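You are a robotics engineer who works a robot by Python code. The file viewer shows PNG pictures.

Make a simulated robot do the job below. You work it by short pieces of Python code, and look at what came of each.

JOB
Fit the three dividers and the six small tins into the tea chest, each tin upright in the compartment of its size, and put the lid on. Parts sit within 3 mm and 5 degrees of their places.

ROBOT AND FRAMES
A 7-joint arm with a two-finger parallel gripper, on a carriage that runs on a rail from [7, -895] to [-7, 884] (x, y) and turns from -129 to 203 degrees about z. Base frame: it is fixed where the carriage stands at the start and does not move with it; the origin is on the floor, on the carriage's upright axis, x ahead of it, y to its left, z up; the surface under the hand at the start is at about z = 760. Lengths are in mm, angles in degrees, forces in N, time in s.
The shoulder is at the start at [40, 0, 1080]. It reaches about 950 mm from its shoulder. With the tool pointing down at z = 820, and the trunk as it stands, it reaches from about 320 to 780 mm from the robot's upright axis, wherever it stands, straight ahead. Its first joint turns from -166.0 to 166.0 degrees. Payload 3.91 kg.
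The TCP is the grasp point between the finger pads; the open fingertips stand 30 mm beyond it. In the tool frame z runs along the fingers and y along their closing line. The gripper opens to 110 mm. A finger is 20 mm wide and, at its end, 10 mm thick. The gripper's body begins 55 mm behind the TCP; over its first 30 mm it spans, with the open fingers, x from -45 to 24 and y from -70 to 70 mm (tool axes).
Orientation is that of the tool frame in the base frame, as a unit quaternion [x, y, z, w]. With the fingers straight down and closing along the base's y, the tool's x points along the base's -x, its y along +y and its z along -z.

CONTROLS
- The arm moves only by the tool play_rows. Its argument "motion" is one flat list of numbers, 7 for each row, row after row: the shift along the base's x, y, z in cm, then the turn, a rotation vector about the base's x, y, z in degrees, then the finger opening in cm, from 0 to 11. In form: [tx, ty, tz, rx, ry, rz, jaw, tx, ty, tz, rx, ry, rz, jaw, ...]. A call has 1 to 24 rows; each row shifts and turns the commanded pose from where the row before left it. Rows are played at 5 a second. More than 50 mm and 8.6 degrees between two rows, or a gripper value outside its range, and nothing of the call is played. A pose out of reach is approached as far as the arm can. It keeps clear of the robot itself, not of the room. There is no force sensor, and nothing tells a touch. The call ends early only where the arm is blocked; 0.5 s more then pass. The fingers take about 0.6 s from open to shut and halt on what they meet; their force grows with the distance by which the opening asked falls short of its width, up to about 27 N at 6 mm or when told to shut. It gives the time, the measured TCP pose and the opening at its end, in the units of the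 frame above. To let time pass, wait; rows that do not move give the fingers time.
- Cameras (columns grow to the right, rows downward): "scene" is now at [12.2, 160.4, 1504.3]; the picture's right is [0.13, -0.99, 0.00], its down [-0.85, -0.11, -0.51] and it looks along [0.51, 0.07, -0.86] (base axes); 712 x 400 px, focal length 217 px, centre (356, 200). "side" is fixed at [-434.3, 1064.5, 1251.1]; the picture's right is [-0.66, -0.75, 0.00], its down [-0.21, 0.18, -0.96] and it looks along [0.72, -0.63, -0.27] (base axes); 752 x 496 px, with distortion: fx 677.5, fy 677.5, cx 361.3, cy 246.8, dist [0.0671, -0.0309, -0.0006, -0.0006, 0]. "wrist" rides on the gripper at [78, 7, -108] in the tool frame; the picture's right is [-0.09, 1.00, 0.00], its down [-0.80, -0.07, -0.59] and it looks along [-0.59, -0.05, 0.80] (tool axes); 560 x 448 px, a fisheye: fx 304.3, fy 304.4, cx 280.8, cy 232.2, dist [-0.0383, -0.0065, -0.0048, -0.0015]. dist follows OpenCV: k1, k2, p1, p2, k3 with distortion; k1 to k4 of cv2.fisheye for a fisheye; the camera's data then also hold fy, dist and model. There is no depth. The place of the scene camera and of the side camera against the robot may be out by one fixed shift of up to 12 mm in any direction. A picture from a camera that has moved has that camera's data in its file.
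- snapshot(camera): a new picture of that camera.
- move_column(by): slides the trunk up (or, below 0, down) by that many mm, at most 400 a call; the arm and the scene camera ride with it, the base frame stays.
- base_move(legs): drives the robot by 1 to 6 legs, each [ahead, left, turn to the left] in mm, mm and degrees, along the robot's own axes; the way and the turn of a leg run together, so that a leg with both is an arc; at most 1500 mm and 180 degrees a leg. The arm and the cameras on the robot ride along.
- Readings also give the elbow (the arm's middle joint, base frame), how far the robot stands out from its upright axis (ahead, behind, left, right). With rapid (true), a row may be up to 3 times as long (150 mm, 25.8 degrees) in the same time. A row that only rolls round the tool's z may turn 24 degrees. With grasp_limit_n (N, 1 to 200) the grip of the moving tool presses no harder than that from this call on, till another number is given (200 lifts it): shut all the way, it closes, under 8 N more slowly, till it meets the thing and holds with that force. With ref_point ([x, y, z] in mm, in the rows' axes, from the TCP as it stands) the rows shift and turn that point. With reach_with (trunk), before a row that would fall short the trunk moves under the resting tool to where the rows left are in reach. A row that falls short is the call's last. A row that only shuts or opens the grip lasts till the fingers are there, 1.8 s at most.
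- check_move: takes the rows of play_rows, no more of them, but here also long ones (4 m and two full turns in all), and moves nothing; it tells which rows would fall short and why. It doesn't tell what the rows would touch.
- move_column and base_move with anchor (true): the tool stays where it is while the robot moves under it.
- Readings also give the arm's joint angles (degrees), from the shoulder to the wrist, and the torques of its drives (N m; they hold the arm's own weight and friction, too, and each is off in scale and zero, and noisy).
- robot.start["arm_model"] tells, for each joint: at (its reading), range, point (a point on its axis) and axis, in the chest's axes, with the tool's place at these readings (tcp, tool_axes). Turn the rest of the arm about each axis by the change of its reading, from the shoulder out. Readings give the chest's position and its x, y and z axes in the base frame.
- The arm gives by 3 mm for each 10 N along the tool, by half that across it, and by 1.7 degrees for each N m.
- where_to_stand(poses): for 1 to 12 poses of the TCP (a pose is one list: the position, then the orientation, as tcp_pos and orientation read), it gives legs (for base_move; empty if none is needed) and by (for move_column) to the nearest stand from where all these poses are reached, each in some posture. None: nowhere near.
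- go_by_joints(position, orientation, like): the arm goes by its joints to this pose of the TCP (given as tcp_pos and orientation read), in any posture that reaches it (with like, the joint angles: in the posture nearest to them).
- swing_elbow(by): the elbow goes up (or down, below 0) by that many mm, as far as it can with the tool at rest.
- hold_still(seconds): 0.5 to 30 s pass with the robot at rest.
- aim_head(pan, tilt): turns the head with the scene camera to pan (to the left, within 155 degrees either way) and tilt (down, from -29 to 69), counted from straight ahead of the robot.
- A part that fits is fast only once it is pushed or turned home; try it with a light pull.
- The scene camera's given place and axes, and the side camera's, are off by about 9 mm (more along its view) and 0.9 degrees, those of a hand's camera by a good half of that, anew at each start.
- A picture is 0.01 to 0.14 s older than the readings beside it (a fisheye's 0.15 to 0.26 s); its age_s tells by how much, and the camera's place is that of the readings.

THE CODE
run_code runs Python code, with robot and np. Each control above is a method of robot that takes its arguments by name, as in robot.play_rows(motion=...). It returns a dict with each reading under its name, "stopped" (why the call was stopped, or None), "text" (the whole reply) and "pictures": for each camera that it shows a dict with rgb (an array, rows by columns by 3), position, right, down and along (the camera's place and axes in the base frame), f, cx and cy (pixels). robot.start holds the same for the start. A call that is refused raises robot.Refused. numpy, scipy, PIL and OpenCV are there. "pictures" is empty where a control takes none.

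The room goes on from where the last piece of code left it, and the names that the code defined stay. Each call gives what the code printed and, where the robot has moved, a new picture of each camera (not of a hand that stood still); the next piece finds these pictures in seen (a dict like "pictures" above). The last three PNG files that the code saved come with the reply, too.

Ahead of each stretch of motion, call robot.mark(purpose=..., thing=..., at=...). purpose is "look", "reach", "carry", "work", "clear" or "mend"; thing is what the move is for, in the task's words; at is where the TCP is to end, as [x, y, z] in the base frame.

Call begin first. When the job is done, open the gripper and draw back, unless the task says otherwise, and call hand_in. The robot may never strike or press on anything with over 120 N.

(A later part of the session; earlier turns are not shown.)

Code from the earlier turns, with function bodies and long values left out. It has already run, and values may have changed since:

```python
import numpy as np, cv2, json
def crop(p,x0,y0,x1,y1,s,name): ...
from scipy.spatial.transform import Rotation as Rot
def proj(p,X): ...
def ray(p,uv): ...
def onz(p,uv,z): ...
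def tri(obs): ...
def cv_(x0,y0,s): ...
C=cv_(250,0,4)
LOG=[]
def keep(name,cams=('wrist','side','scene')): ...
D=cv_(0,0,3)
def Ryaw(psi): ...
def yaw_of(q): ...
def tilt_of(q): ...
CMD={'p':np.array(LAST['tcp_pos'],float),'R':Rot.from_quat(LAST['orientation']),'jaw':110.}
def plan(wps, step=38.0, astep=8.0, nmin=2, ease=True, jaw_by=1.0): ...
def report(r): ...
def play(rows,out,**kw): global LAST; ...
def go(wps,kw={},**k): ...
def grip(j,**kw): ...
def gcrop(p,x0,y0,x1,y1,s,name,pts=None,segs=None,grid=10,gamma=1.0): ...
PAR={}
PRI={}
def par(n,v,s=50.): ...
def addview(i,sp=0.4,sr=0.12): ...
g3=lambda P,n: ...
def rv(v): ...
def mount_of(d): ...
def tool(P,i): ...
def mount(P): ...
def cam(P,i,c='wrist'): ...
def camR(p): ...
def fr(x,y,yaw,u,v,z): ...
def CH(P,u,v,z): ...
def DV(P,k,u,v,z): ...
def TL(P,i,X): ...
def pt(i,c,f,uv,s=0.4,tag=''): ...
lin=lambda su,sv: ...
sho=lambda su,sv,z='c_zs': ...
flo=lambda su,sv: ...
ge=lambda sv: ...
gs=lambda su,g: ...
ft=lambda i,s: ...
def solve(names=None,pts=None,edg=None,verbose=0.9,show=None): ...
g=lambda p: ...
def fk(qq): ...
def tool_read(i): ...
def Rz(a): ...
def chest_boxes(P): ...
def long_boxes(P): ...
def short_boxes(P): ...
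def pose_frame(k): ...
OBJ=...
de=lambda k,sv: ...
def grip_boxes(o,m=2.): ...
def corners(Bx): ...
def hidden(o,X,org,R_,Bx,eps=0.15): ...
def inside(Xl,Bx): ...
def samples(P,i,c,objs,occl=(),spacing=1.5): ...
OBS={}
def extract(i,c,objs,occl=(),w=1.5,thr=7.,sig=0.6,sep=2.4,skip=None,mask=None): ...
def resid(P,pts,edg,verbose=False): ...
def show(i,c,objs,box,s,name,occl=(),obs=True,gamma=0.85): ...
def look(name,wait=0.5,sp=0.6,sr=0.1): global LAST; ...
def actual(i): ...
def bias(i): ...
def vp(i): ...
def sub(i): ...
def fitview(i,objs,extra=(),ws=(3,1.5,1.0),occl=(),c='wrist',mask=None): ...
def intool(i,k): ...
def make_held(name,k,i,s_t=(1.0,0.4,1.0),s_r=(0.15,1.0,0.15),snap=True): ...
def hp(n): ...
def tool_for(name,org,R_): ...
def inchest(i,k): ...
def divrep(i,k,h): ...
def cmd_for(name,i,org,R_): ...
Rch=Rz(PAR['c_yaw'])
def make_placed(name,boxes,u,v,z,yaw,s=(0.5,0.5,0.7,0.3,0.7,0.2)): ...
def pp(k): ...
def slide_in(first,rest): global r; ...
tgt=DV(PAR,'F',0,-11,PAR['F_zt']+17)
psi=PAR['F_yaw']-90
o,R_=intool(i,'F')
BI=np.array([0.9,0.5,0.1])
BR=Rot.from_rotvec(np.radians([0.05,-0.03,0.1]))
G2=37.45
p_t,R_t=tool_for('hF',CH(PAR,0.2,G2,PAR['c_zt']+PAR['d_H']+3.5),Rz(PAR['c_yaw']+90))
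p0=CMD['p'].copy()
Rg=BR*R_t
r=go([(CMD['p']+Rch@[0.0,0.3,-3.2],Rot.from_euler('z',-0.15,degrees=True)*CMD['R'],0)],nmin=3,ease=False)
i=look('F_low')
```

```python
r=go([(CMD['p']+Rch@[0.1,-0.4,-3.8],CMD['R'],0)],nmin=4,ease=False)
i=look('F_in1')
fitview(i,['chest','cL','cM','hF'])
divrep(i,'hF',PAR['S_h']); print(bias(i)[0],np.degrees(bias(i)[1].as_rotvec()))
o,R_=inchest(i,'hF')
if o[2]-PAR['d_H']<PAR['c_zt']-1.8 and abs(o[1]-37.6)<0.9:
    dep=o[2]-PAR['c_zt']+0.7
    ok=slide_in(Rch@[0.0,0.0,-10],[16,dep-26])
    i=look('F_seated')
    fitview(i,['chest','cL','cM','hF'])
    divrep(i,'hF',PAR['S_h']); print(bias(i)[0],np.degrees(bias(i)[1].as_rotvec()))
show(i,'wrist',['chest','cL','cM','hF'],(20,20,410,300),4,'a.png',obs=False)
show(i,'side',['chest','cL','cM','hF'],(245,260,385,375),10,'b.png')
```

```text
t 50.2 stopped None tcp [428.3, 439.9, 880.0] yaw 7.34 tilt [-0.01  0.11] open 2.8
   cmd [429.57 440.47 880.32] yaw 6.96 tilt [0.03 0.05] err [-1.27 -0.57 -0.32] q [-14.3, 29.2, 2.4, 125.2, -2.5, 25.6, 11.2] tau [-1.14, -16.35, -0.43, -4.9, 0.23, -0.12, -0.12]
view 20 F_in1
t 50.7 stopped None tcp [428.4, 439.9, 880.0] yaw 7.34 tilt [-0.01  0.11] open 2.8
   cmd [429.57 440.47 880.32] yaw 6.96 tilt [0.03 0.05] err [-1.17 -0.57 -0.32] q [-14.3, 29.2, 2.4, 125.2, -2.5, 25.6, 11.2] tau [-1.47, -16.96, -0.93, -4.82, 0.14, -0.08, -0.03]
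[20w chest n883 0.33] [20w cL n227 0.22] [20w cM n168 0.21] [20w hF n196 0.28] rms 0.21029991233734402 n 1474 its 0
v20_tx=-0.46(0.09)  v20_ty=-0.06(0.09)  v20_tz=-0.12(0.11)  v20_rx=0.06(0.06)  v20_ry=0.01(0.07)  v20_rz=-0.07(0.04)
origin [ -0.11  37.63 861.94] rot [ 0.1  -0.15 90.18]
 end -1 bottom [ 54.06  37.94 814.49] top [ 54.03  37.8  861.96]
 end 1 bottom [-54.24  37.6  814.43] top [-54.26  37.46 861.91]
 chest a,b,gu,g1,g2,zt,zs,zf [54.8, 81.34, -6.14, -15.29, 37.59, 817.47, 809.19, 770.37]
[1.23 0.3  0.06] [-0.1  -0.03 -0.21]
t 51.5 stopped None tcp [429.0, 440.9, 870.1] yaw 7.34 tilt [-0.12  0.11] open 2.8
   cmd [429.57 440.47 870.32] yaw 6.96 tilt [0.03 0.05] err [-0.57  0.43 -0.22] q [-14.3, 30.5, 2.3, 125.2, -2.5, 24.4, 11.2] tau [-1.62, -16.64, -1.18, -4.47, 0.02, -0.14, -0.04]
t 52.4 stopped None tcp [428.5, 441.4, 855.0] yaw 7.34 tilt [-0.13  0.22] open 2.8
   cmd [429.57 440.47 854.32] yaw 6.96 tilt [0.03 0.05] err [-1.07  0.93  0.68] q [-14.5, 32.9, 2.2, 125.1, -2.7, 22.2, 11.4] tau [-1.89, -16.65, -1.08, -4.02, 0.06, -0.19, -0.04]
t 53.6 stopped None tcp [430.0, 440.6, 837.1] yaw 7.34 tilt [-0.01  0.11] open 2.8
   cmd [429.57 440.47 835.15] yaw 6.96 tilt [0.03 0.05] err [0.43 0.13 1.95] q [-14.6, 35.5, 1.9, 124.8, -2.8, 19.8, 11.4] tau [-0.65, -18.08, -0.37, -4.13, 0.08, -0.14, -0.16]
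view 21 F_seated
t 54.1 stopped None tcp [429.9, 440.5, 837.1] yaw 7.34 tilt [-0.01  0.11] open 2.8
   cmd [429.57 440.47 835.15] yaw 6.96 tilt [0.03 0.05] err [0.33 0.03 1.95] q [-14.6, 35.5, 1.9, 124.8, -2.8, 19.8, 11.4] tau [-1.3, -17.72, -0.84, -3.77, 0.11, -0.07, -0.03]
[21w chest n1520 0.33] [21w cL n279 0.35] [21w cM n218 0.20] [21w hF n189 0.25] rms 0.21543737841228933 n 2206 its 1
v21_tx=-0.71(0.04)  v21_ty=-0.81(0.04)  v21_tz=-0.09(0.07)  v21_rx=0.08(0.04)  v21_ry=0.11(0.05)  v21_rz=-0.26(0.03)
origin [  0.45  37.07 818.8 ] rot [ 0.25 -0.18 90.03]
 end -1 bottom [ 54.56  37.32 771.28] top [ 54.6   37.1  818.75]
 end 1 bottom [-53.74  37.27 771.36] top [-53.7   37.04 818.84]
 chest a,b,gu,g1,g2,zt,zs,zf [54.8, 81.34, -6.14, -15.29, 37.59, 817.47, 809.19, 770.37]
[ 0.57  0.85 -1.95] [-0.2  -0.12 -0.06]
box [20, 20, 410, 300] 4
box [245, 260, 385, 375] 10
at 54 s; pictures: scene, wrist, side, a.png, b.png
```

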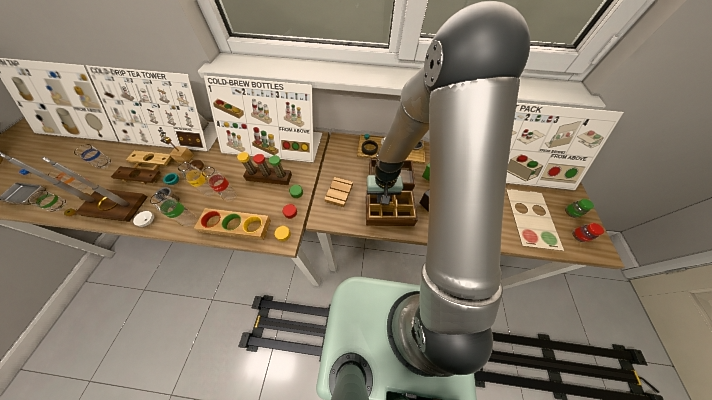

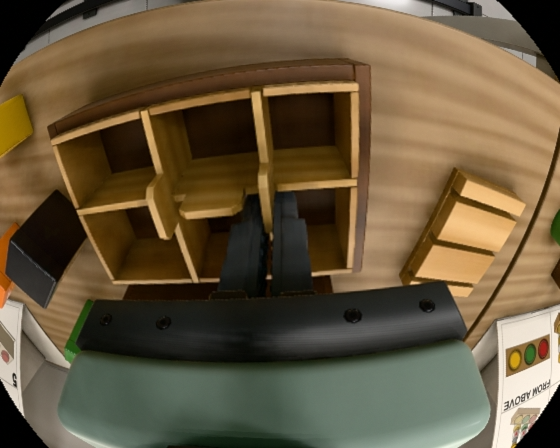

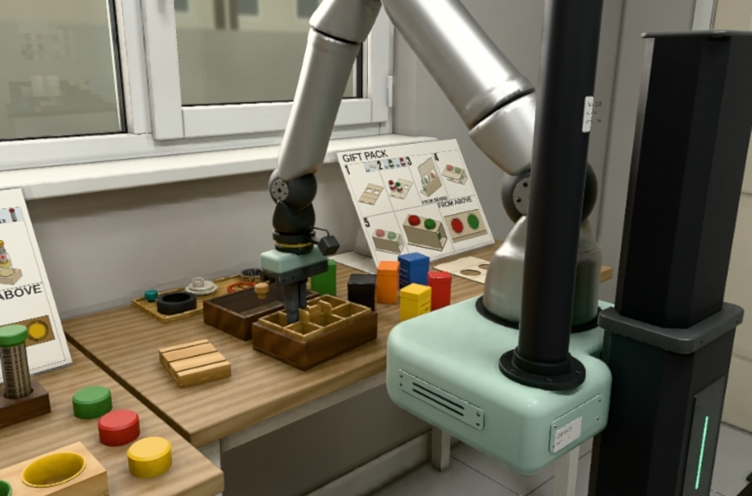

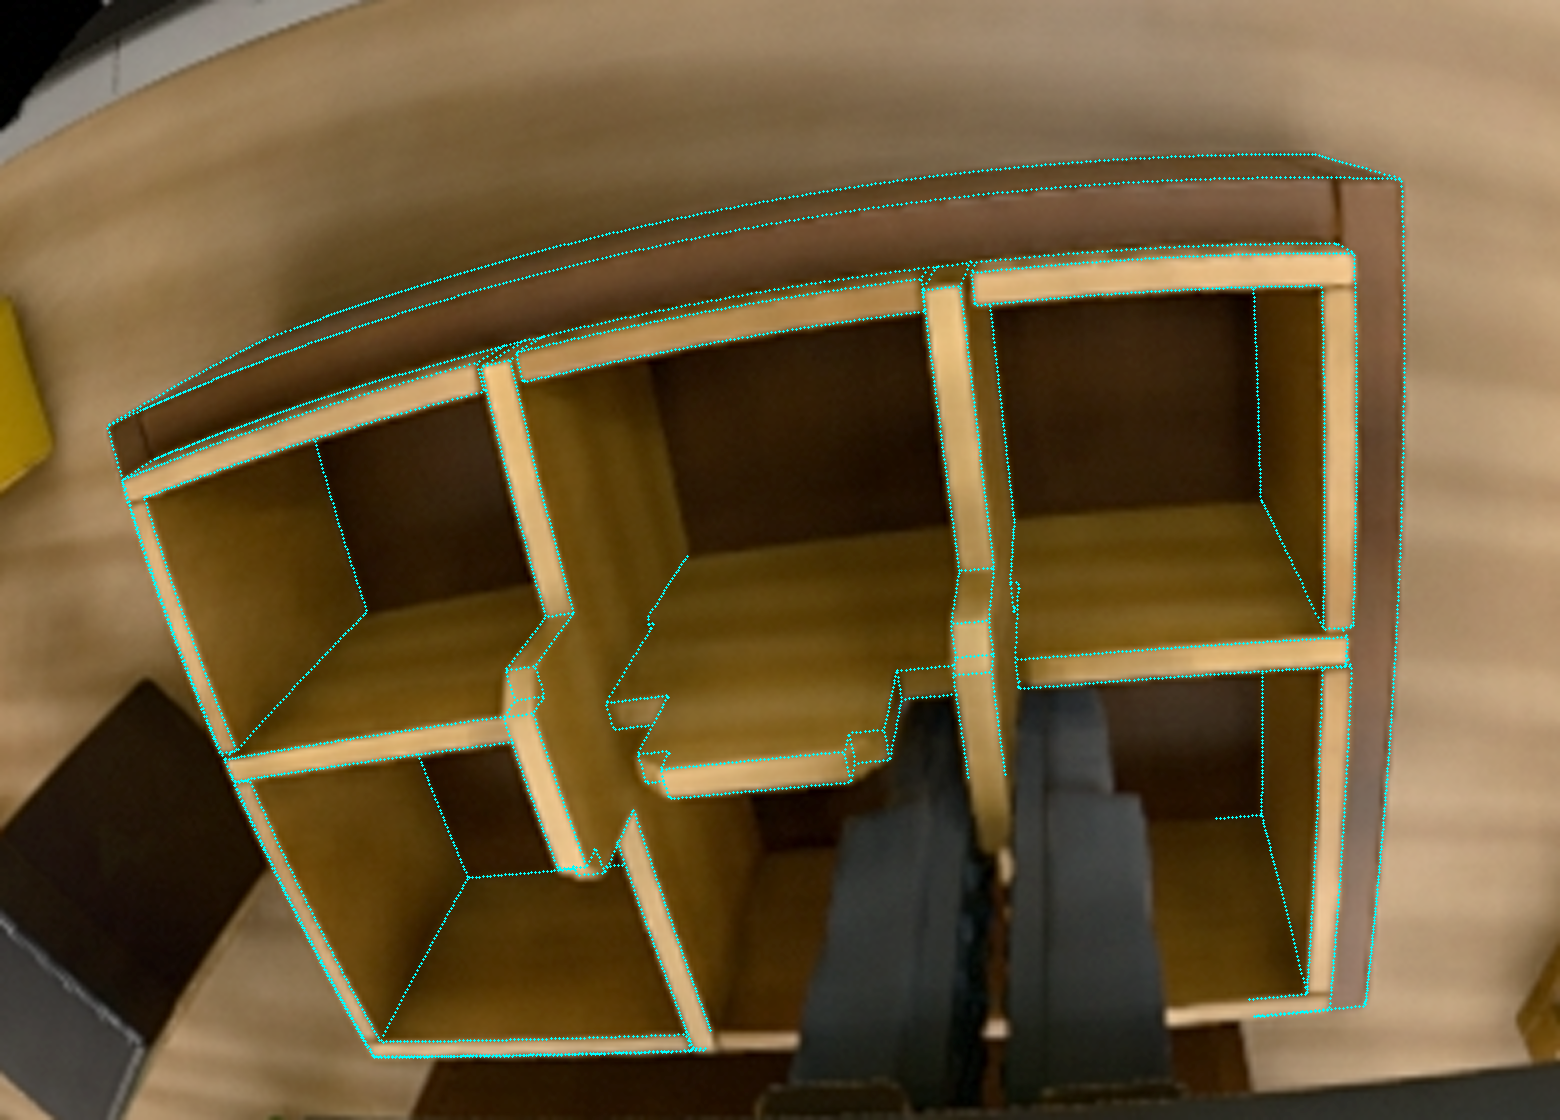

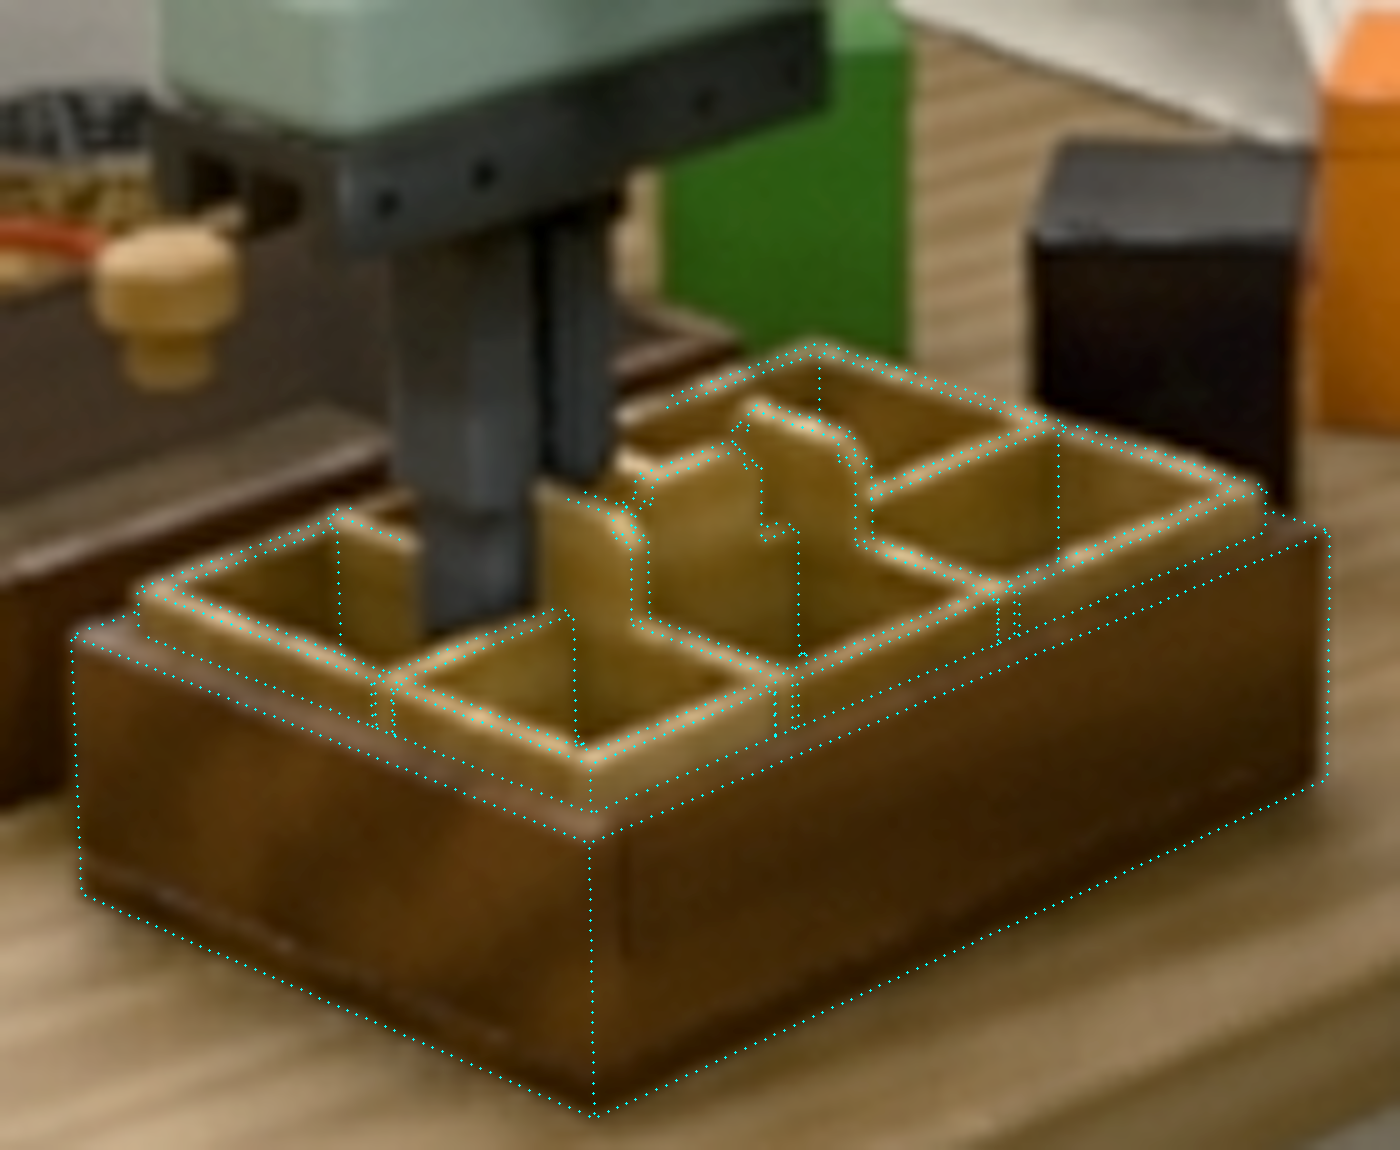

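```python
q0=cam(PAR,0); q1=cam(PAR,1)
tops={'red':(q0,[C(316,48),C(447,132),C(376,235),C(236,148)]),
'blue':(q0,[C(88,502),C(287,512),C(272,666),C(80,658)]),
'orange':(q0,[C(518,418),C(603,525),C(452,647),C(364,550)]),
'black':(q0,[C(810,320),C(903,455),C(780,563),C(690,442)]),
'green':(q0,[C(712,760),C(803,828),C(742,903),C(645,838)]),
'yellow':(q1,[D(284,152),D(377,84),D(410,175),D(319,232)])}
def tin_boxes(k): return lambda P:np.array([[-P[k+'_a'],-P[k+'_b'],-P['t_H'],P[k+'_a'],P[k+'_b'],0]])
par('t_H',70,5)
for k,(q,uv) in tops.items():
    X=onz(q,uv,832.); c=X.mean(0); e1=(X[1]-X[0]+X[2]-X[3])/2; e2=(X[3]-X[0]+X[2]-X[1])/2
    yaw=np.degrees(np.arctan2(e1[1],e1[0])); print(k,c,np.linalg.norm(e1).round(1),np.linalg.norm(e2).round(1),yaw.round(1),np.degrees(np.arctan2(e2[1],e2[0])).round(1))
    par(k+'_x',c[0],10);par(k+'_y',c[1],10);par(k+'_yaw',yaw,10);par(k+'_a',np.linalg.norm(e1)/2,5);par(k+'_b',np.linalg.norm(e2)/2,5)
    OBJ[k]=(lambda P,i,k=k:(np.array([P[k+'_x'],P[k+'_y'],P['z0']+P['t_H']]),Rz(P[k+'_yaw'])),tin_boxes(k))
TINS=list(tops)
def tp(k): return [f'{k}_{n}' for n in('x','y','yaw','a','b')]
import io,contextlib
def quiet(f,*a,**k):
    with contextlib.redirect_stdout(io.StringIO()): return f(*a,**k)
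for w in (2.5,1.5,1.0):
    for i,c in [(0,'wrist'),(1,'wrist'),(2,'wrist'),(12,'wrist'),(16,'wrist'),(18,'wrist'),(0,'side')]:
        extract(i,c,TINS,occl=['chest'],w=w)
    tobs={k:v for k,v in OBS.items() if k[2] in TINS}
    quiet(solve,sum([tp(k) for k in TINS],[])+['t_H'],[],tobs)
names=sum([tp(k) for k in TINS],[])+['t_H']+vp(0)+vp(1)
solve(names,[],{k:v for k,v in OBS.items() if k[2] in TINS or k[0] in(0,1)},show=TINS+['t_H','v0','v1'])
show(0,'wrist',TINS,(255,0,490,235),6,'a.png',obs=False)
show(12,'wrist',TINS,(0,45,200,310),5,'b.png',obs=False)
show(0,'side',TINS,(300,240,465,340),9,'c.png',occl=['chest'],obs=False)
```

```text
red [398.35 118.56 832.  ] 39.8 34.7 54.0 -36.8
blue [517.98  69.27 832.  ] 52.6 45.2 82.5 -8.1
orange [507.6  152.77 832.  ] 39.6 56.5 40.1 -49.8
black [477.82 250.08 832.  ] 51.5 55.7 44.5 -46.1
green [609.39 243.35 832.  ] 50.6 34.4 56.1 -33.9
yellow [371.03 213.11 832.  ] 45.4 40.4 103.6 12.5
[0w chest n275 0.30] [1w chest n997 0.23] [1w L n120 0.28] [1w M n65 0.19] [1w F n108 0.21] [0s chest n242 0.19] [0s L n17 0.08] [0s M n5 0.24] [0s F n30 0.17] [0w red n104 0.42] [0w blue n146 0.52] [0w orange n134 0.38] [0w black n167 0.38] [0w green n56 0.43] [0w yellow n103 0.26] [1w red n109 0.33] [1w blue n112 0.28] [1w orange n127 0.39] [1w black n133 0.40] [1w green n83 0.30] [1w yellow n141 0.25] [2w red n50 0.26] [2w black n26 0.65] [2w green n25 0.41] [2w yellow n133 0.47] [12w red n43 0.50] [12w blue n87 0.52] [12w orange n108 0.61] [12w black n227 0.43] [12w green n40 0.26] [12w yellow n251 0.45] [16w red n4 0.84] [16w blue n20 0.75] [16w orange n88 0.56] [16w black n221 0.43] [16w yellow n98 0.33] [18w red n12 0.68] [18w blue n13 0.53] [18w orange n98 0.49] [18w black n170 0.34] [18w green n37 0.45] [18w yellow n91 0.56] [0s red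 n52 0.57] [0s blue n46 0.28] [0s orange n47 0.48] [0s black n46 0.48] [0s green n50 0.56] [0s yellow n71 0.50] rms 0.352214557546399 n 5428 its 2
red_x=398.55(0.11)  red_y=119.24(0.19)  red_yaw=56.35(0.49)  red_a=19.26(0.12)  red_b=16.64(0.11)  blue_x=516.62(0.14)  blue_y=70.24(0.21)  blue_yaw=82.46(0.31)  blue_a=25.21(0.13)  blue_b=22.36(0.11)  orange_x=507.07(0.12)  orange_y=152.46(0.15)  orange_yaw=39.51(0.21)  orange_a=19.91(0.08)  orange_b=28.54(0.12)  black_x=476.88(0.08)  black_y=249.12(0.10)  black_yaw=44.17(0.16)  black_a=25.53(0.06)  black_b=28.12(0.08)  green_x=607.81(0.34)  green_y=242.06(0.25)  green_yaw=57.03(0.51)  green_a=25.44(0.14)  green_b=17.26(0.36)  yellow_x=370.22(0.06)  yellow_y=213.82(0.12)  yellow_yaw=103.24(0.17)  yellow_a=22.95(0.09)  yellow_b=19.91(0.05)  t_H=71.36(0.08)  v0_tx=-0.62(0.36)  v0_ty=-0.01(0.32)  v0_tz=-0.95(0.41)  v0_rx=-0.00(0.07)  v0_ry=-0.05(0.08)  v0_rz=-0.13(0.03)  v1_tx=-1.13(0.31)  v1_ty=0.67(0.25)  v1_tz=0.24(0.17)  v1_rx=-0.00(0.06)  v1_ry=0.06(0.08)  v1_rz=-0.01(0.01)
box [255, 0, 490, 235] 6
box [0, 45, 200, 310] 5
box [300, 240, 465, 340] 9
at 54 s; pictures: a.png, b.png, c.png
```

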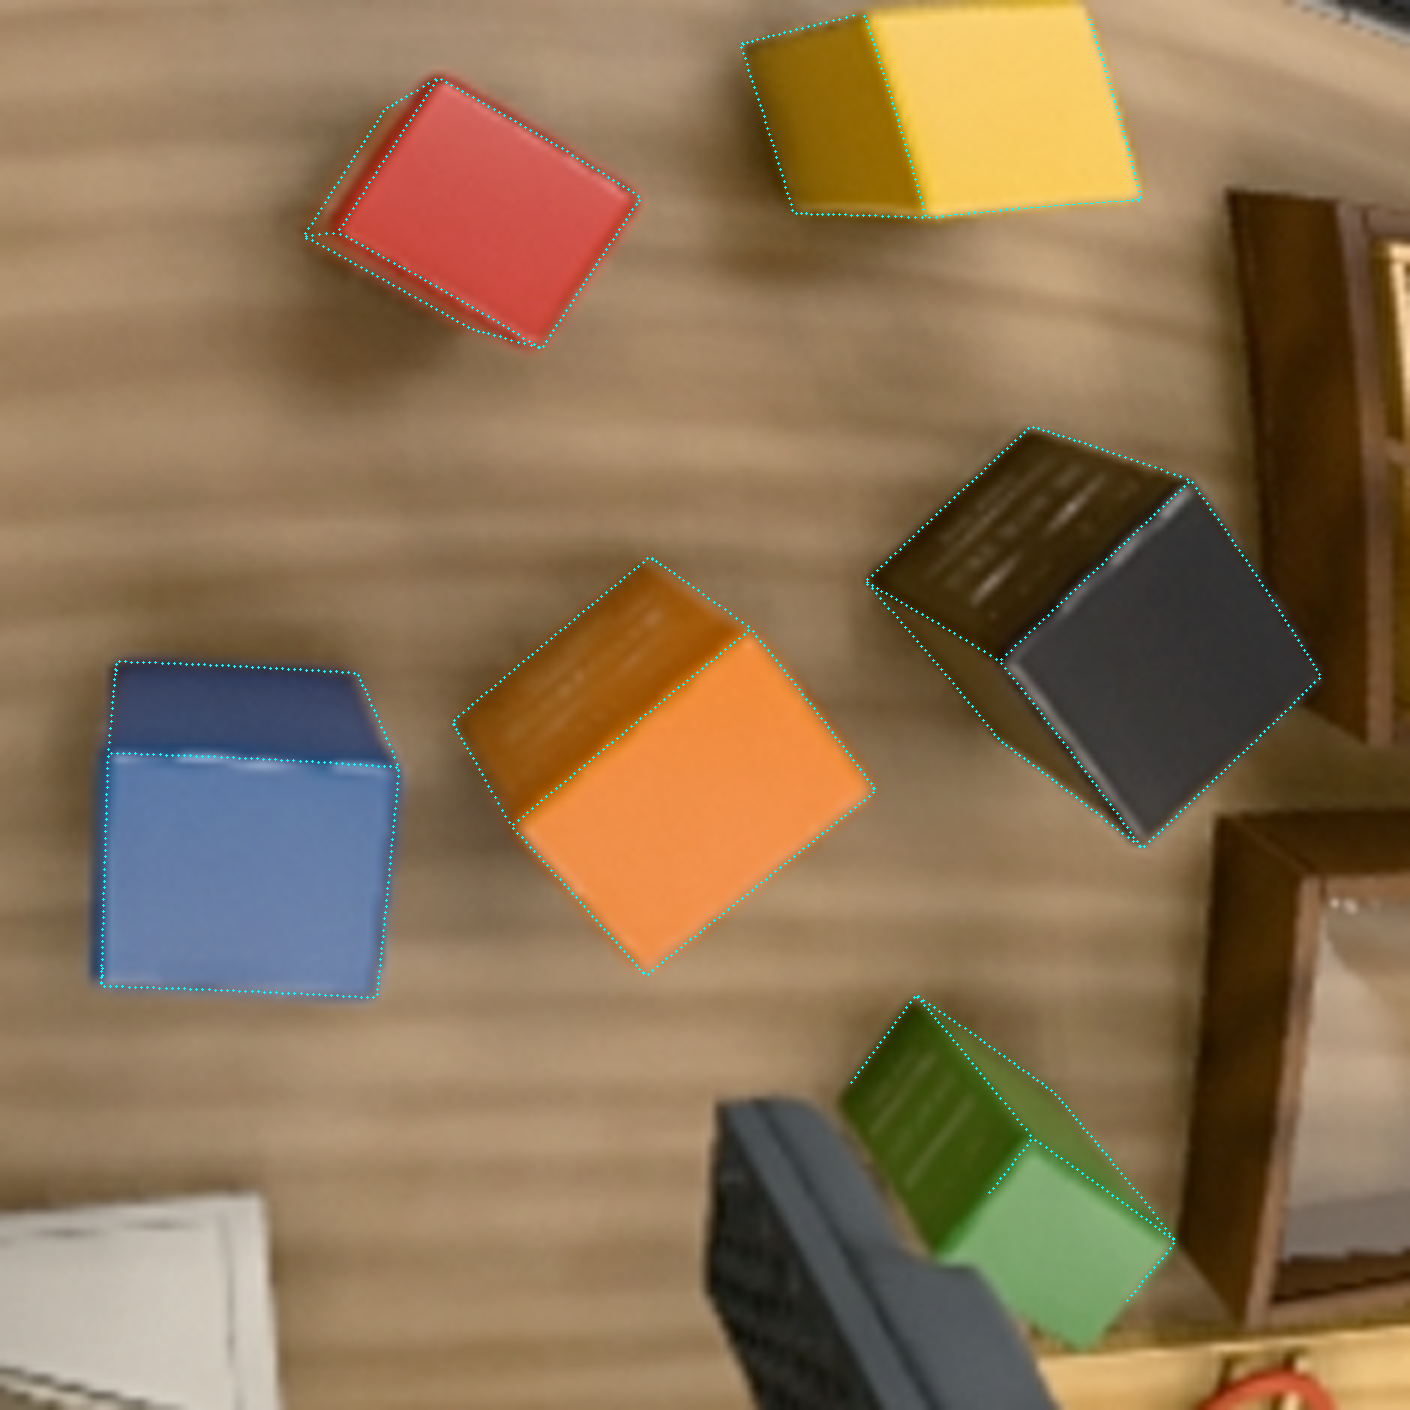

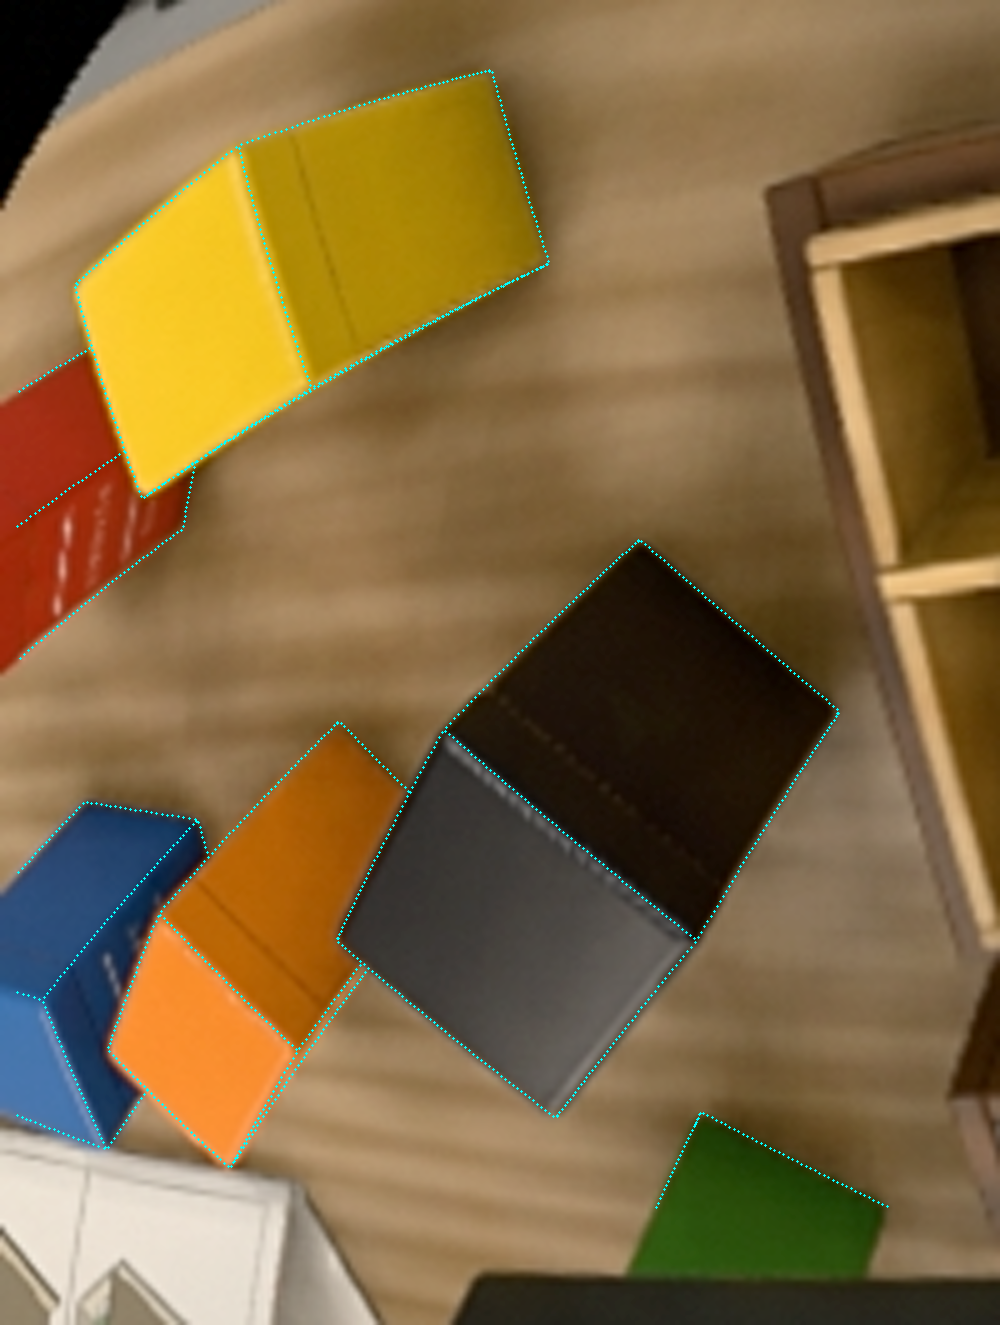

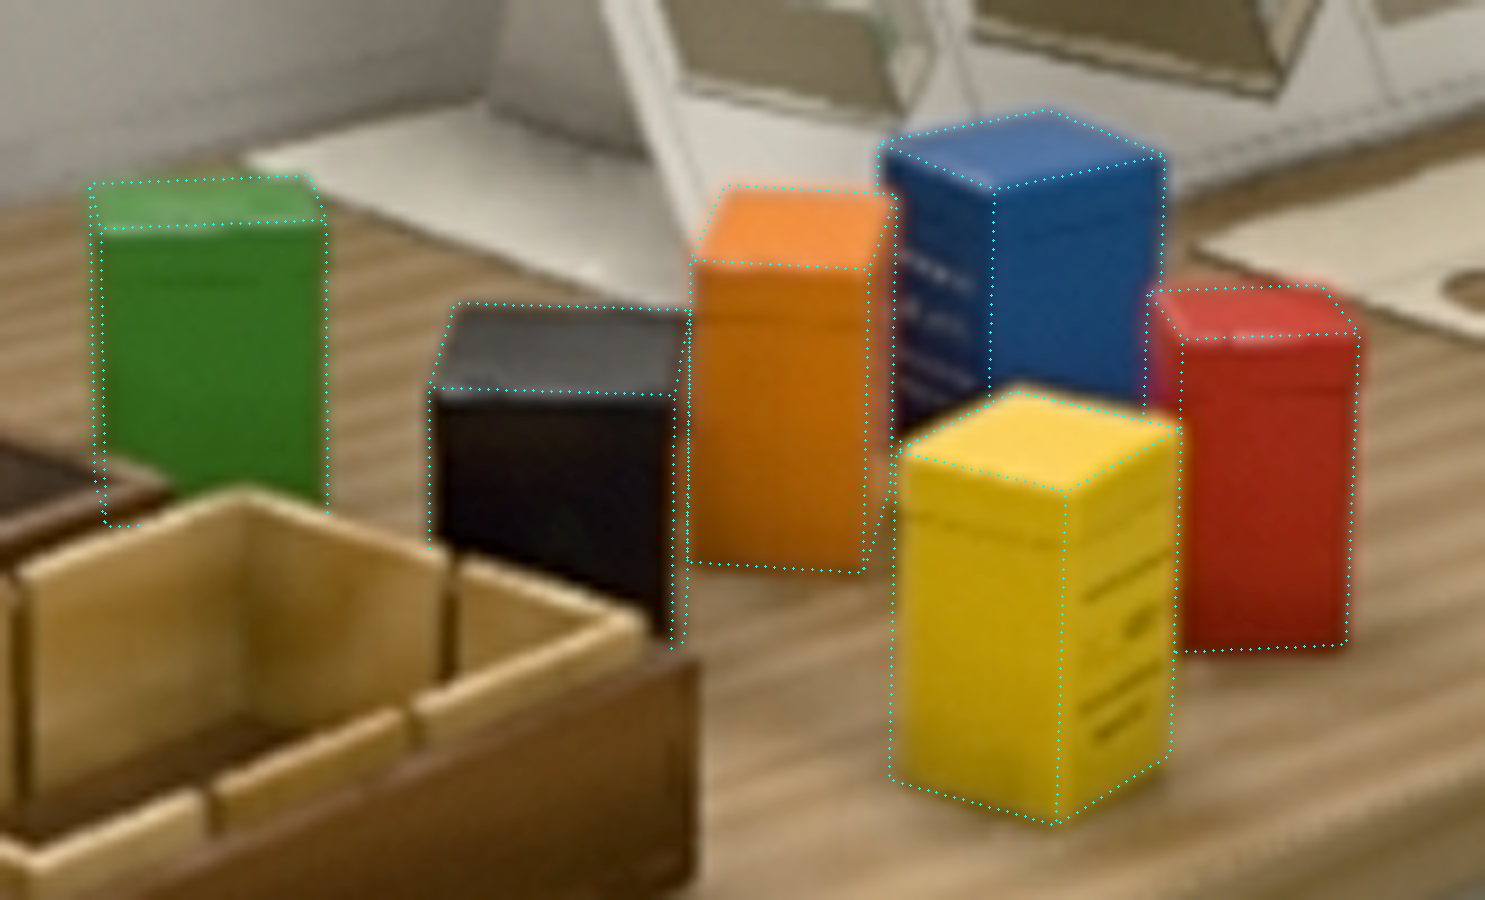

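```python
r=go([(CMD['p']+[0,0,-0.8],CMD['R'],0)],nmin=1,ease=False)
make_placed('cF',short_boxes,0.3,37.3,0,90)
robot.mark(purpose='clear',thing='second short divider',at=[float(x) for x in CMD['p']+[0,0,45]])
r=grip(18)
BI=np.array([0.7,0.5,0.0]); BR=Rot.from_rotvec(np.radians([-0.02,-0.04,0.0]))
def tin_top(): return PAR['z0']+PAR['t_H']
def grasp_pose(k,psi,xoff=0.,depth=18.):
    return np.array([PAR[k+'_x']-xoff*np.cos(np.radians(psi)),PAR[k+'_y']-xoff*np.sin(np.radians(psi)),tin_top()-depth+30])
psi=PAR['yellow_yaw']-90; tgt=grasp_pose('yellow',psi,5.5); print(tgt,psi)
robot.mark(purpose='reach',thing='yellow tin',at=[float(x) for x in tgt])
p0=CMD['p'].copy(); Rg=BR*Ryaw(psi)
r=go([(p0+[0,0,38],CMD['R'],18),(p0+[-4,-18,54],CMD['R'],22),(tgt+BI+[4,16,44],Rg,64),(tgt+BI+[0,0,28],Rg,64),(tgt+BI,Rg,60)],step=34)
i=look('pregrasp_yellow')
PLACED=['chest','cL','cM','cF']
fitview(i,['yellow','chest','black','orange','red'],occl=['cL','cM','cF'],extra=tp('yellow'))
o,R_=intool(i,'yellow'); print(o); print(np.degrees(R_)); print(bias(i)[0],np.degrees(bias(i)[1].as_rotvec()))
show(i,'wrist',['yellow','black','orange','red']+PLACED,(0,0,560,300),3,'a.png',obs=False)
show(i,'side',PLACED,(245,260,385,375),10,'b.png')
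```

```text
t 54.5 stopped None tcp [429.8, 440.5, 836.7] yaw 7.34 tilt [0.11 0.12] open 2.8
   cmd [429.57 440.47 834.35] yaw 6.96 tilt [0.03 0.05] err [0.23 0.03 2.35] q [-14.7, 35.5, 1.9, 124.8, -2.8, 19.6, 11.5] tau [-2.0, -16.85, -1.31, -3.39, 0.03, -0.28, -0.07]
t 55.1 stopped None tcp [429.1, 441.2, 835.2] yaw 7.34 tilt [0.11 0.12] open 18.4
   cmd [429.57 440.47 834.35] yaw 6.96 tilt [0.03 0.05] err [-0.47  0.73  0.85] q [-14.8, 35.6, 1.8, 124.9, -2.9, 19.4, 11.5] tau [-1.04, -17.53, -1.31, -4.41, 0.16, -0.06, -0.16]
[364.87 212.56 845.48] 13.24176356771298
t 57.9 stopped None tcp [363.7, 213.2, 843.9] yaw 13.33 tilt [0.1  0.13] open 60.4
   cmd [365.57 213.06 845.48] yaw 13.24 tilt [ 0.04 -0.02] err [-1.87  0.14 -1.58] q [22.0, 30.3, 3.2, 136.3, -6.5, 13.6, -26.3] tau [-1.55, -15.76, -1.14, -3.19, 0.11, -0.07, -0.04]
view 22 pregrasp_yellow
t 58.4 stopped None tcp [363.7, 213.2, 844.1] yaw 13.33 tilt [0.1  0.13] open 60.4
   cmd [365.57 213.06 845.48] yaw 13.24 tilt [ 0.04 -0.02] err [-1.87  0.14 -1.38] q [21.9, 30.2, 3.2, 136.3, -6.5, 13.6, -26.3] tau [-1.53, -15.52, -0.46, -3.23, 0.14, -0.12, -0.08]
[22w yellow n275 0.43] [22w chest n432 0.38] [22w black n31 0.40] [22w red n181 0.61] rms 0.3327866158254835 n 919 its 1
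v22_tx=0.05(0.11)  v22_ty=-0.28(0.13)  v22_tz=-1.51(0.10)  v22_rx=0.08(0.05)  v22_ry=0.01(0.07)  v22_rz=0.09(0.04)  yellow_x=369.97(0.14)  yellow_y=214.26(0.14)  yellow_yaw=103.92(0.33)  yellow_a=22.26(0.08)  yellow_b=19.51(0.11)
[-6.43 -0.68  9.11]
[[  0.56  57.29  -0.2 ]
 [ 57.29  -0.56   0.19]
 [  0.18  -0.2  -57.3 ]]
[ 2.03 -0.34  2.91] [-0.25  0.11 -0.12]
box [0, 0, 560, 300] 3
box [245, 260, 385, 375] 10
at 58 s; pictures: scene, wrist, side, a.png, b.png
```

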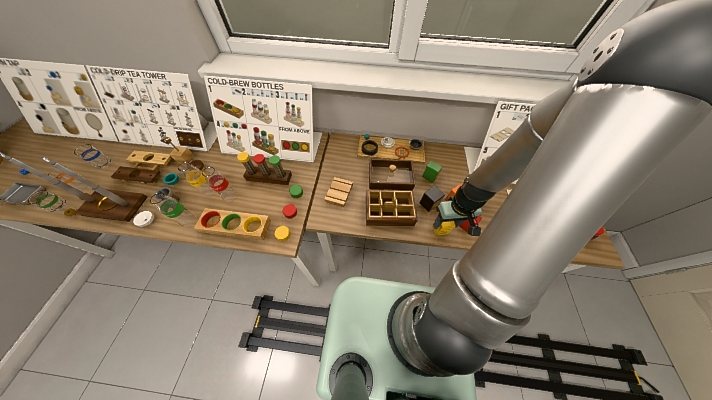

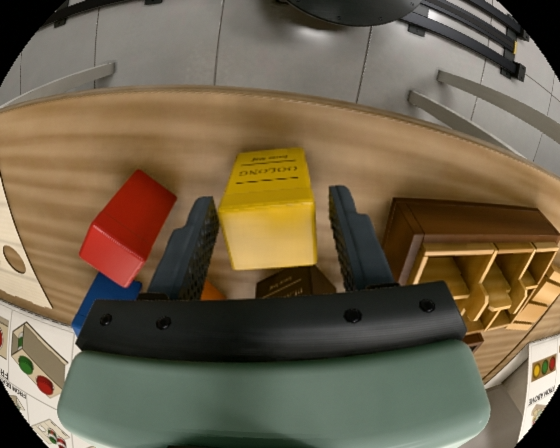

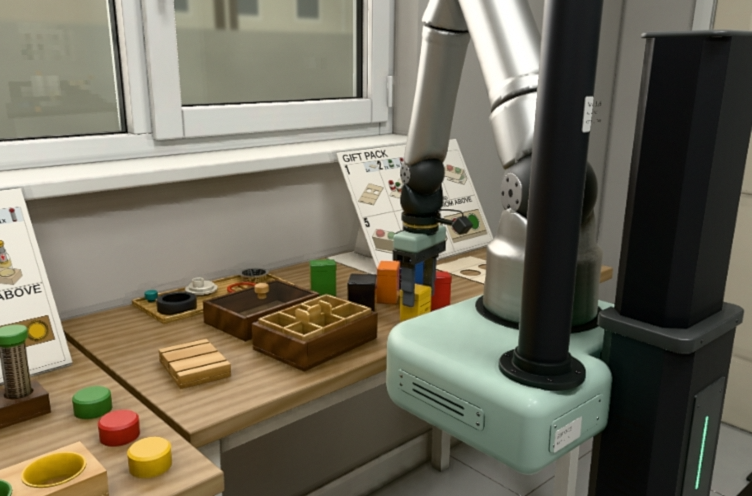

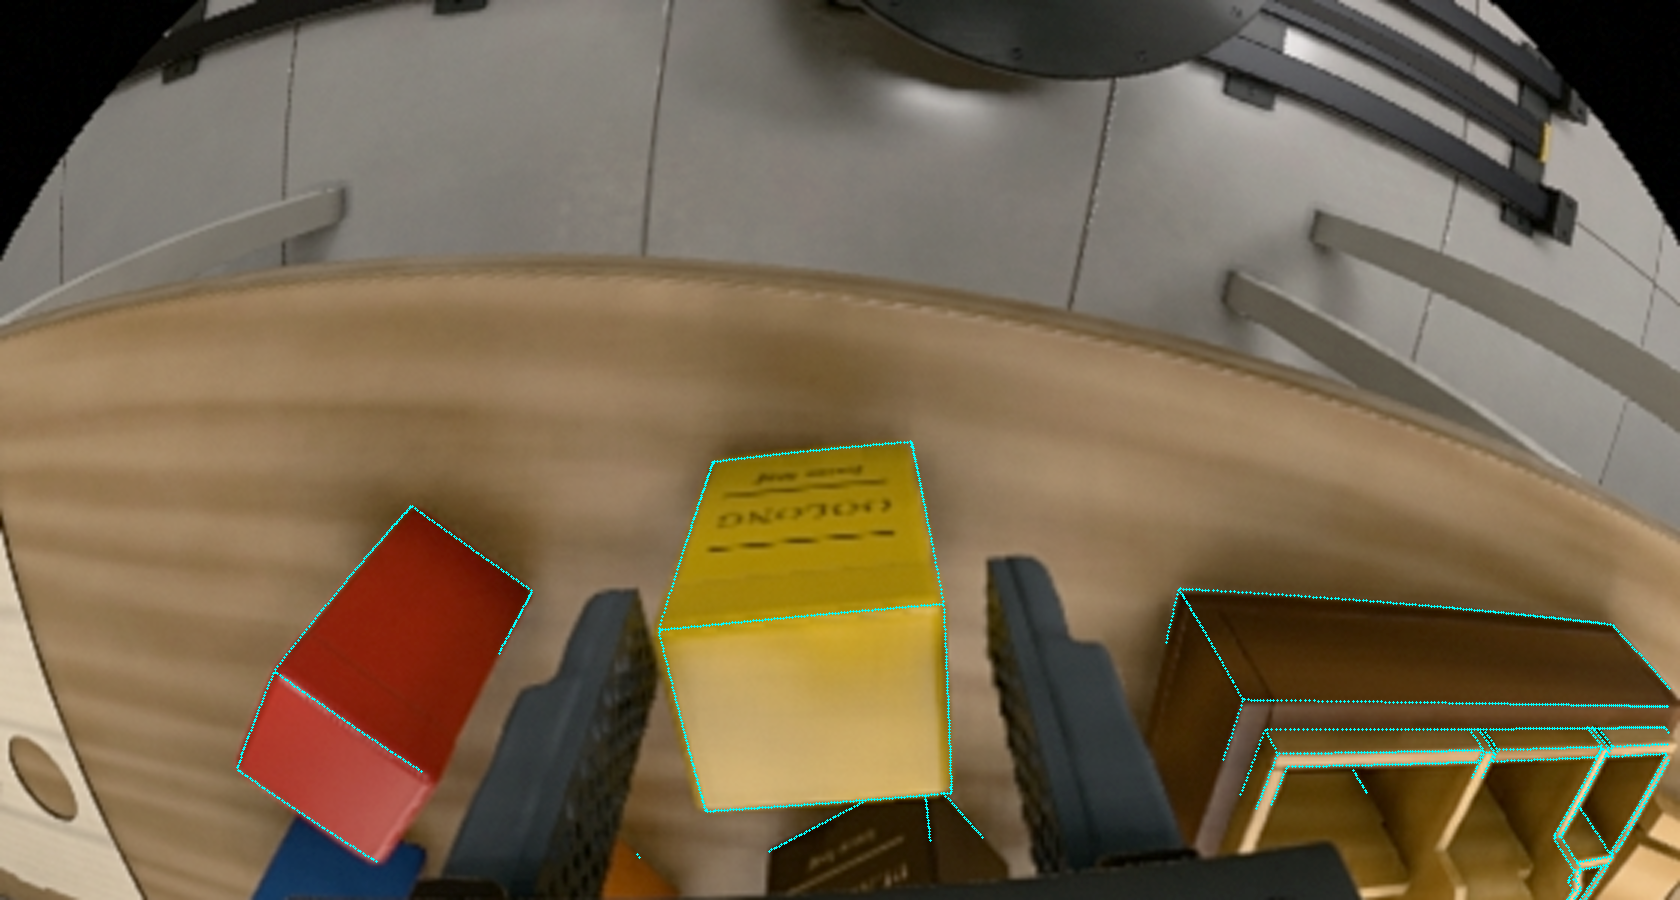

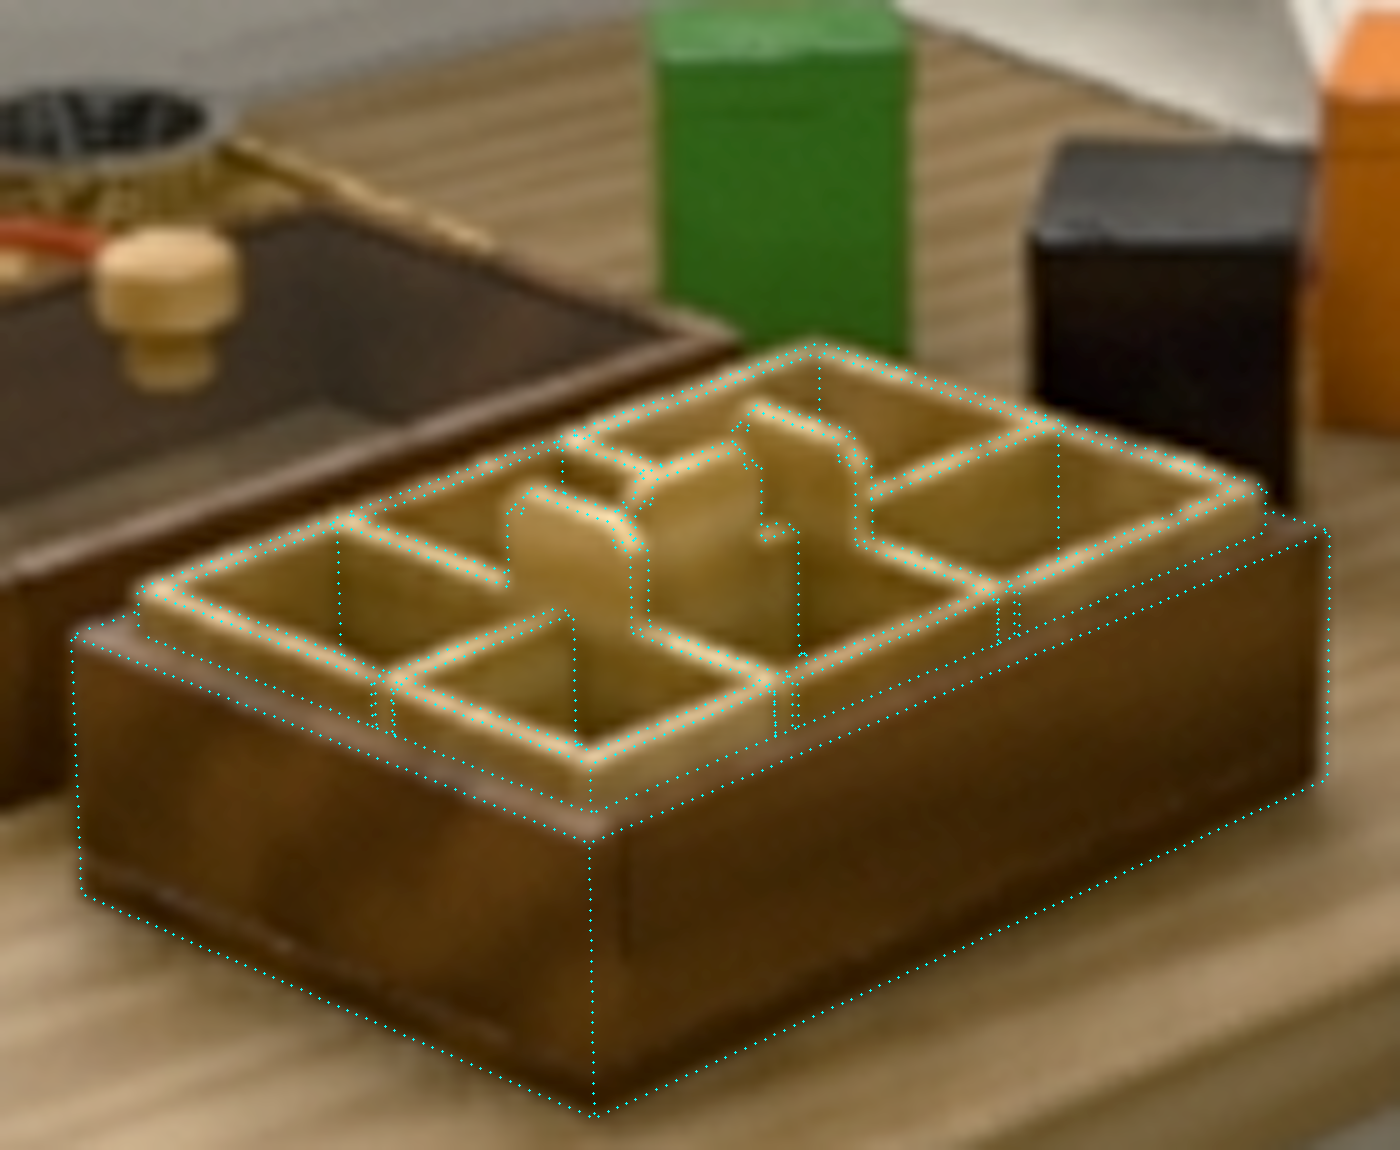

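```python
def comp(row,col):
    a,b,t=PAR['c_a']-PAR['c_t'],PAR['c_b']-PAR['c_t'],2.0
    us=[(-a,PAR['cL_u']-t),(PAR['cL_u']+t,a)][row]
    vs=[(-b,PAR['cM_v']-t),(PAR['cM_v']+t,PAR['cF_v']-t),(PAR['cF_v']+t,b)][col]
    return us,vs
for rw in(0,1):
    for cl in range(3):
        us,vs=comp(rw,cl); print(rw,cl,np.mean(us).round(1),np.mean(vs).round(1),np.diff(us),np.diff(vs))
def hold_tin(k,i):
    n='h'+k; make_held(n,k,i,s_t=(1.0,0.3,0.7),s_r=(0.3,0.7,0.3)); PAR[n+'_ty']=-0.22; PRI[n+'_ty']=(-0.22,0.3); return n
def tin_target(n,row,col,zb,yaw):
    us,vs=comp(row,col); return tool_for(n,CH(PAR,np.mean(us),np.mean(vs),zb+PAR['t_H']),Rz(PAR['c_yaw']+yaw))
def tinrep(i,n,k,row,col):
    o,R_=inchest(i,n); us,vs=comp(row,col)
    Cn=np.array([o+R_@[sa*PAR[k+'_a'],sb*PAR[k+'_b'],-PAR['t_H']] for sa in(-1,1) for sb in(-1,1)]); cb=Cn.mean(0)
    e=np.array([cb[0]-np.mean(us),cb[1]-np.mean(vs)]); yw=(np.degrees(np.arctan2(R_[1,0],R_[0,0]))+45)%90-45
    print('bottom off centre',e,'z bottom %.1f'%cb[2],'yaw %.2f'%yw,'tilt',np.degrees(R_[:2,2]),'gaps u',np.array([Cn[:,0].min()-us[0],us[1]-Cn[:,0].max()]),'v',np.array([Cn[:,1].min()-vs[0],vs[1]-Cn[:,1].max()]))
    print('bias',bias(i)[0],np.degrees(bias(i)[1].as_rotvec()))
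    return e,cb[2],yw
n=hold_tin('yellow',22)
r=grip(0)
assert 40<r['opening']<48
BI=np.array([0.9,0.5,0.0])
p_t,R_t=tin_target(n,0,1,841,90); print(p_t,yaw_of(R_t.as_quat()))
robot.mark(purpose='carry',thing='yellow tin',at=[float(x) for x in p_t-[0,0,70.6]])
p0=CMD['p'].copy(); Rg=BR*R_t
r=go([(p0+[0,0,30],CMD['R'],0),(p0+[3,25,72],CMD['R'],0),(p0+[10,75,88],CMD['R'],0),(p_t+BI+[-2,-14,12],Rg,0),(p_t+BI+[0,0,6],Rg,0),(p_t+BI,Rg,0)],step=32)
i=look('yellow_over')
fitview(i,PLACED+[n],extra=hp(n)+pp('cF'))
e,zb,yw=tinrep(i,n,'yellow',0,1)
show(i,'wrist',PLACED+[n],(90,40,450,300),4,'a.png',obs=False)
show(i,'side',PLACED+[n],(245,230,385,375),9,'b.png')
```

```text
0 0 -29.4 -47.5 [43.43] [60.14]
0 1 -29.4 10.9 [43.43] [48.77]
0 2 -29.4 58.5 [43.43] [38.31]
1 0 23.7 -47.5 [54.71] [60.14]
1 1 23.7 10.9 [54.71] [48.77]
1 2 23.7 58.5 [54.71] [38.31]
t 59.3 stopped None tcp [363.7, 213.3, 844.2] yaw 13.33 tilt [0.1  0.13] open 46.2
   cmd [365.57 213.06 845.48] yaw 13.24 tilt [ 0.04 -0.02] err [-1.87  0.24 -1.28] q [22.1, 30.2, 3.3, 136.3, -6.4, 13.6, -26.3] tau [-1.74, -15.42, -0.53, -3.23, 0.09, -0.14, -0.1]
[386.4  408.13 921.47] 7.0148594512560125
t 62.2 stopped None tcp [385.5, 406.8, 923.0] yaw 7.00 tilt [-0.11 -0.01] open 46.2
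   cmd [387.3  408.63 921.47] yaw 7.01 tilt [ 0.04 -0.02] err [-1.8  -1.83  1.53] q [-5.5, 18.5, 8.5, 133.7, -5.6, 28.2, 11.3] tau [-0.98, -13.94, -0.76, -5.49, 0.14, -0.14, -0.14]
view 23 yellow_over
t 62.7 stopped None tcp [385.5, 406.8, 923.0] yaw 7.00 tilt [-0.11 -0.01] open 46.2
   cmd [387.3  408.63 921.47] yaw 7.01 tilt [ 0.04 -0.02] err [-1.8  -1.83  1.53] q [-5.6, 18.5, 8.5, 133.7, -5.6, 28.2, 11.3] tau [-1.37, -14.01, -0.99, -5.13, 0.0, -0.1, -0.05]
[23w chest n819 0.30] [23w cL n58 0.38] [23w cM n13 0.25] [23w cF n36 0.28] [23w hyellow n242 0.46] rms 0.2502093739705338 n 1168 its 1
v23_tx=-0.28(0.17)  v23_ty=0.02(0.19)  v23_tz=0.73(0.15)  v23_rx=0.10(0.08)  v23_ry=0.04(0.08)  v23_rz=-0.18(0.05)  hyellow_tx=-5.98(0.20)  hyellow_ty=-0.02(0.09)  hyellow_tz=7.93(0.27)  hyellow_rx=-0.08(0.18)  hyellow_ry=0.55(0.16)  hyellow_rz=0.23(0.21)  cF_u=0.20(0.37)  cF_v=37.39(0.21)  cF_z=-0.06(0.66)  cF_yaw=90.06(0.26)  cF_lean=-0.13(0.65)  cF_pitch=-0.01(0.20)
bottom off centre [-2.79 -0.71] z bottom 844.8 yaw -0.41 tilt [ 0.64 -0.17] gaps u [-0.74  4.84] v [1.33 2.74]
bias [ 2.29  1.75 -2.58] [-0.1  -0.14  0.18]
box [90, 40, 450, 300] 4
box [245, 230, 385, 375] 9
at 63 s; pictures: scene, wrist, side, a.png, b.png
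```

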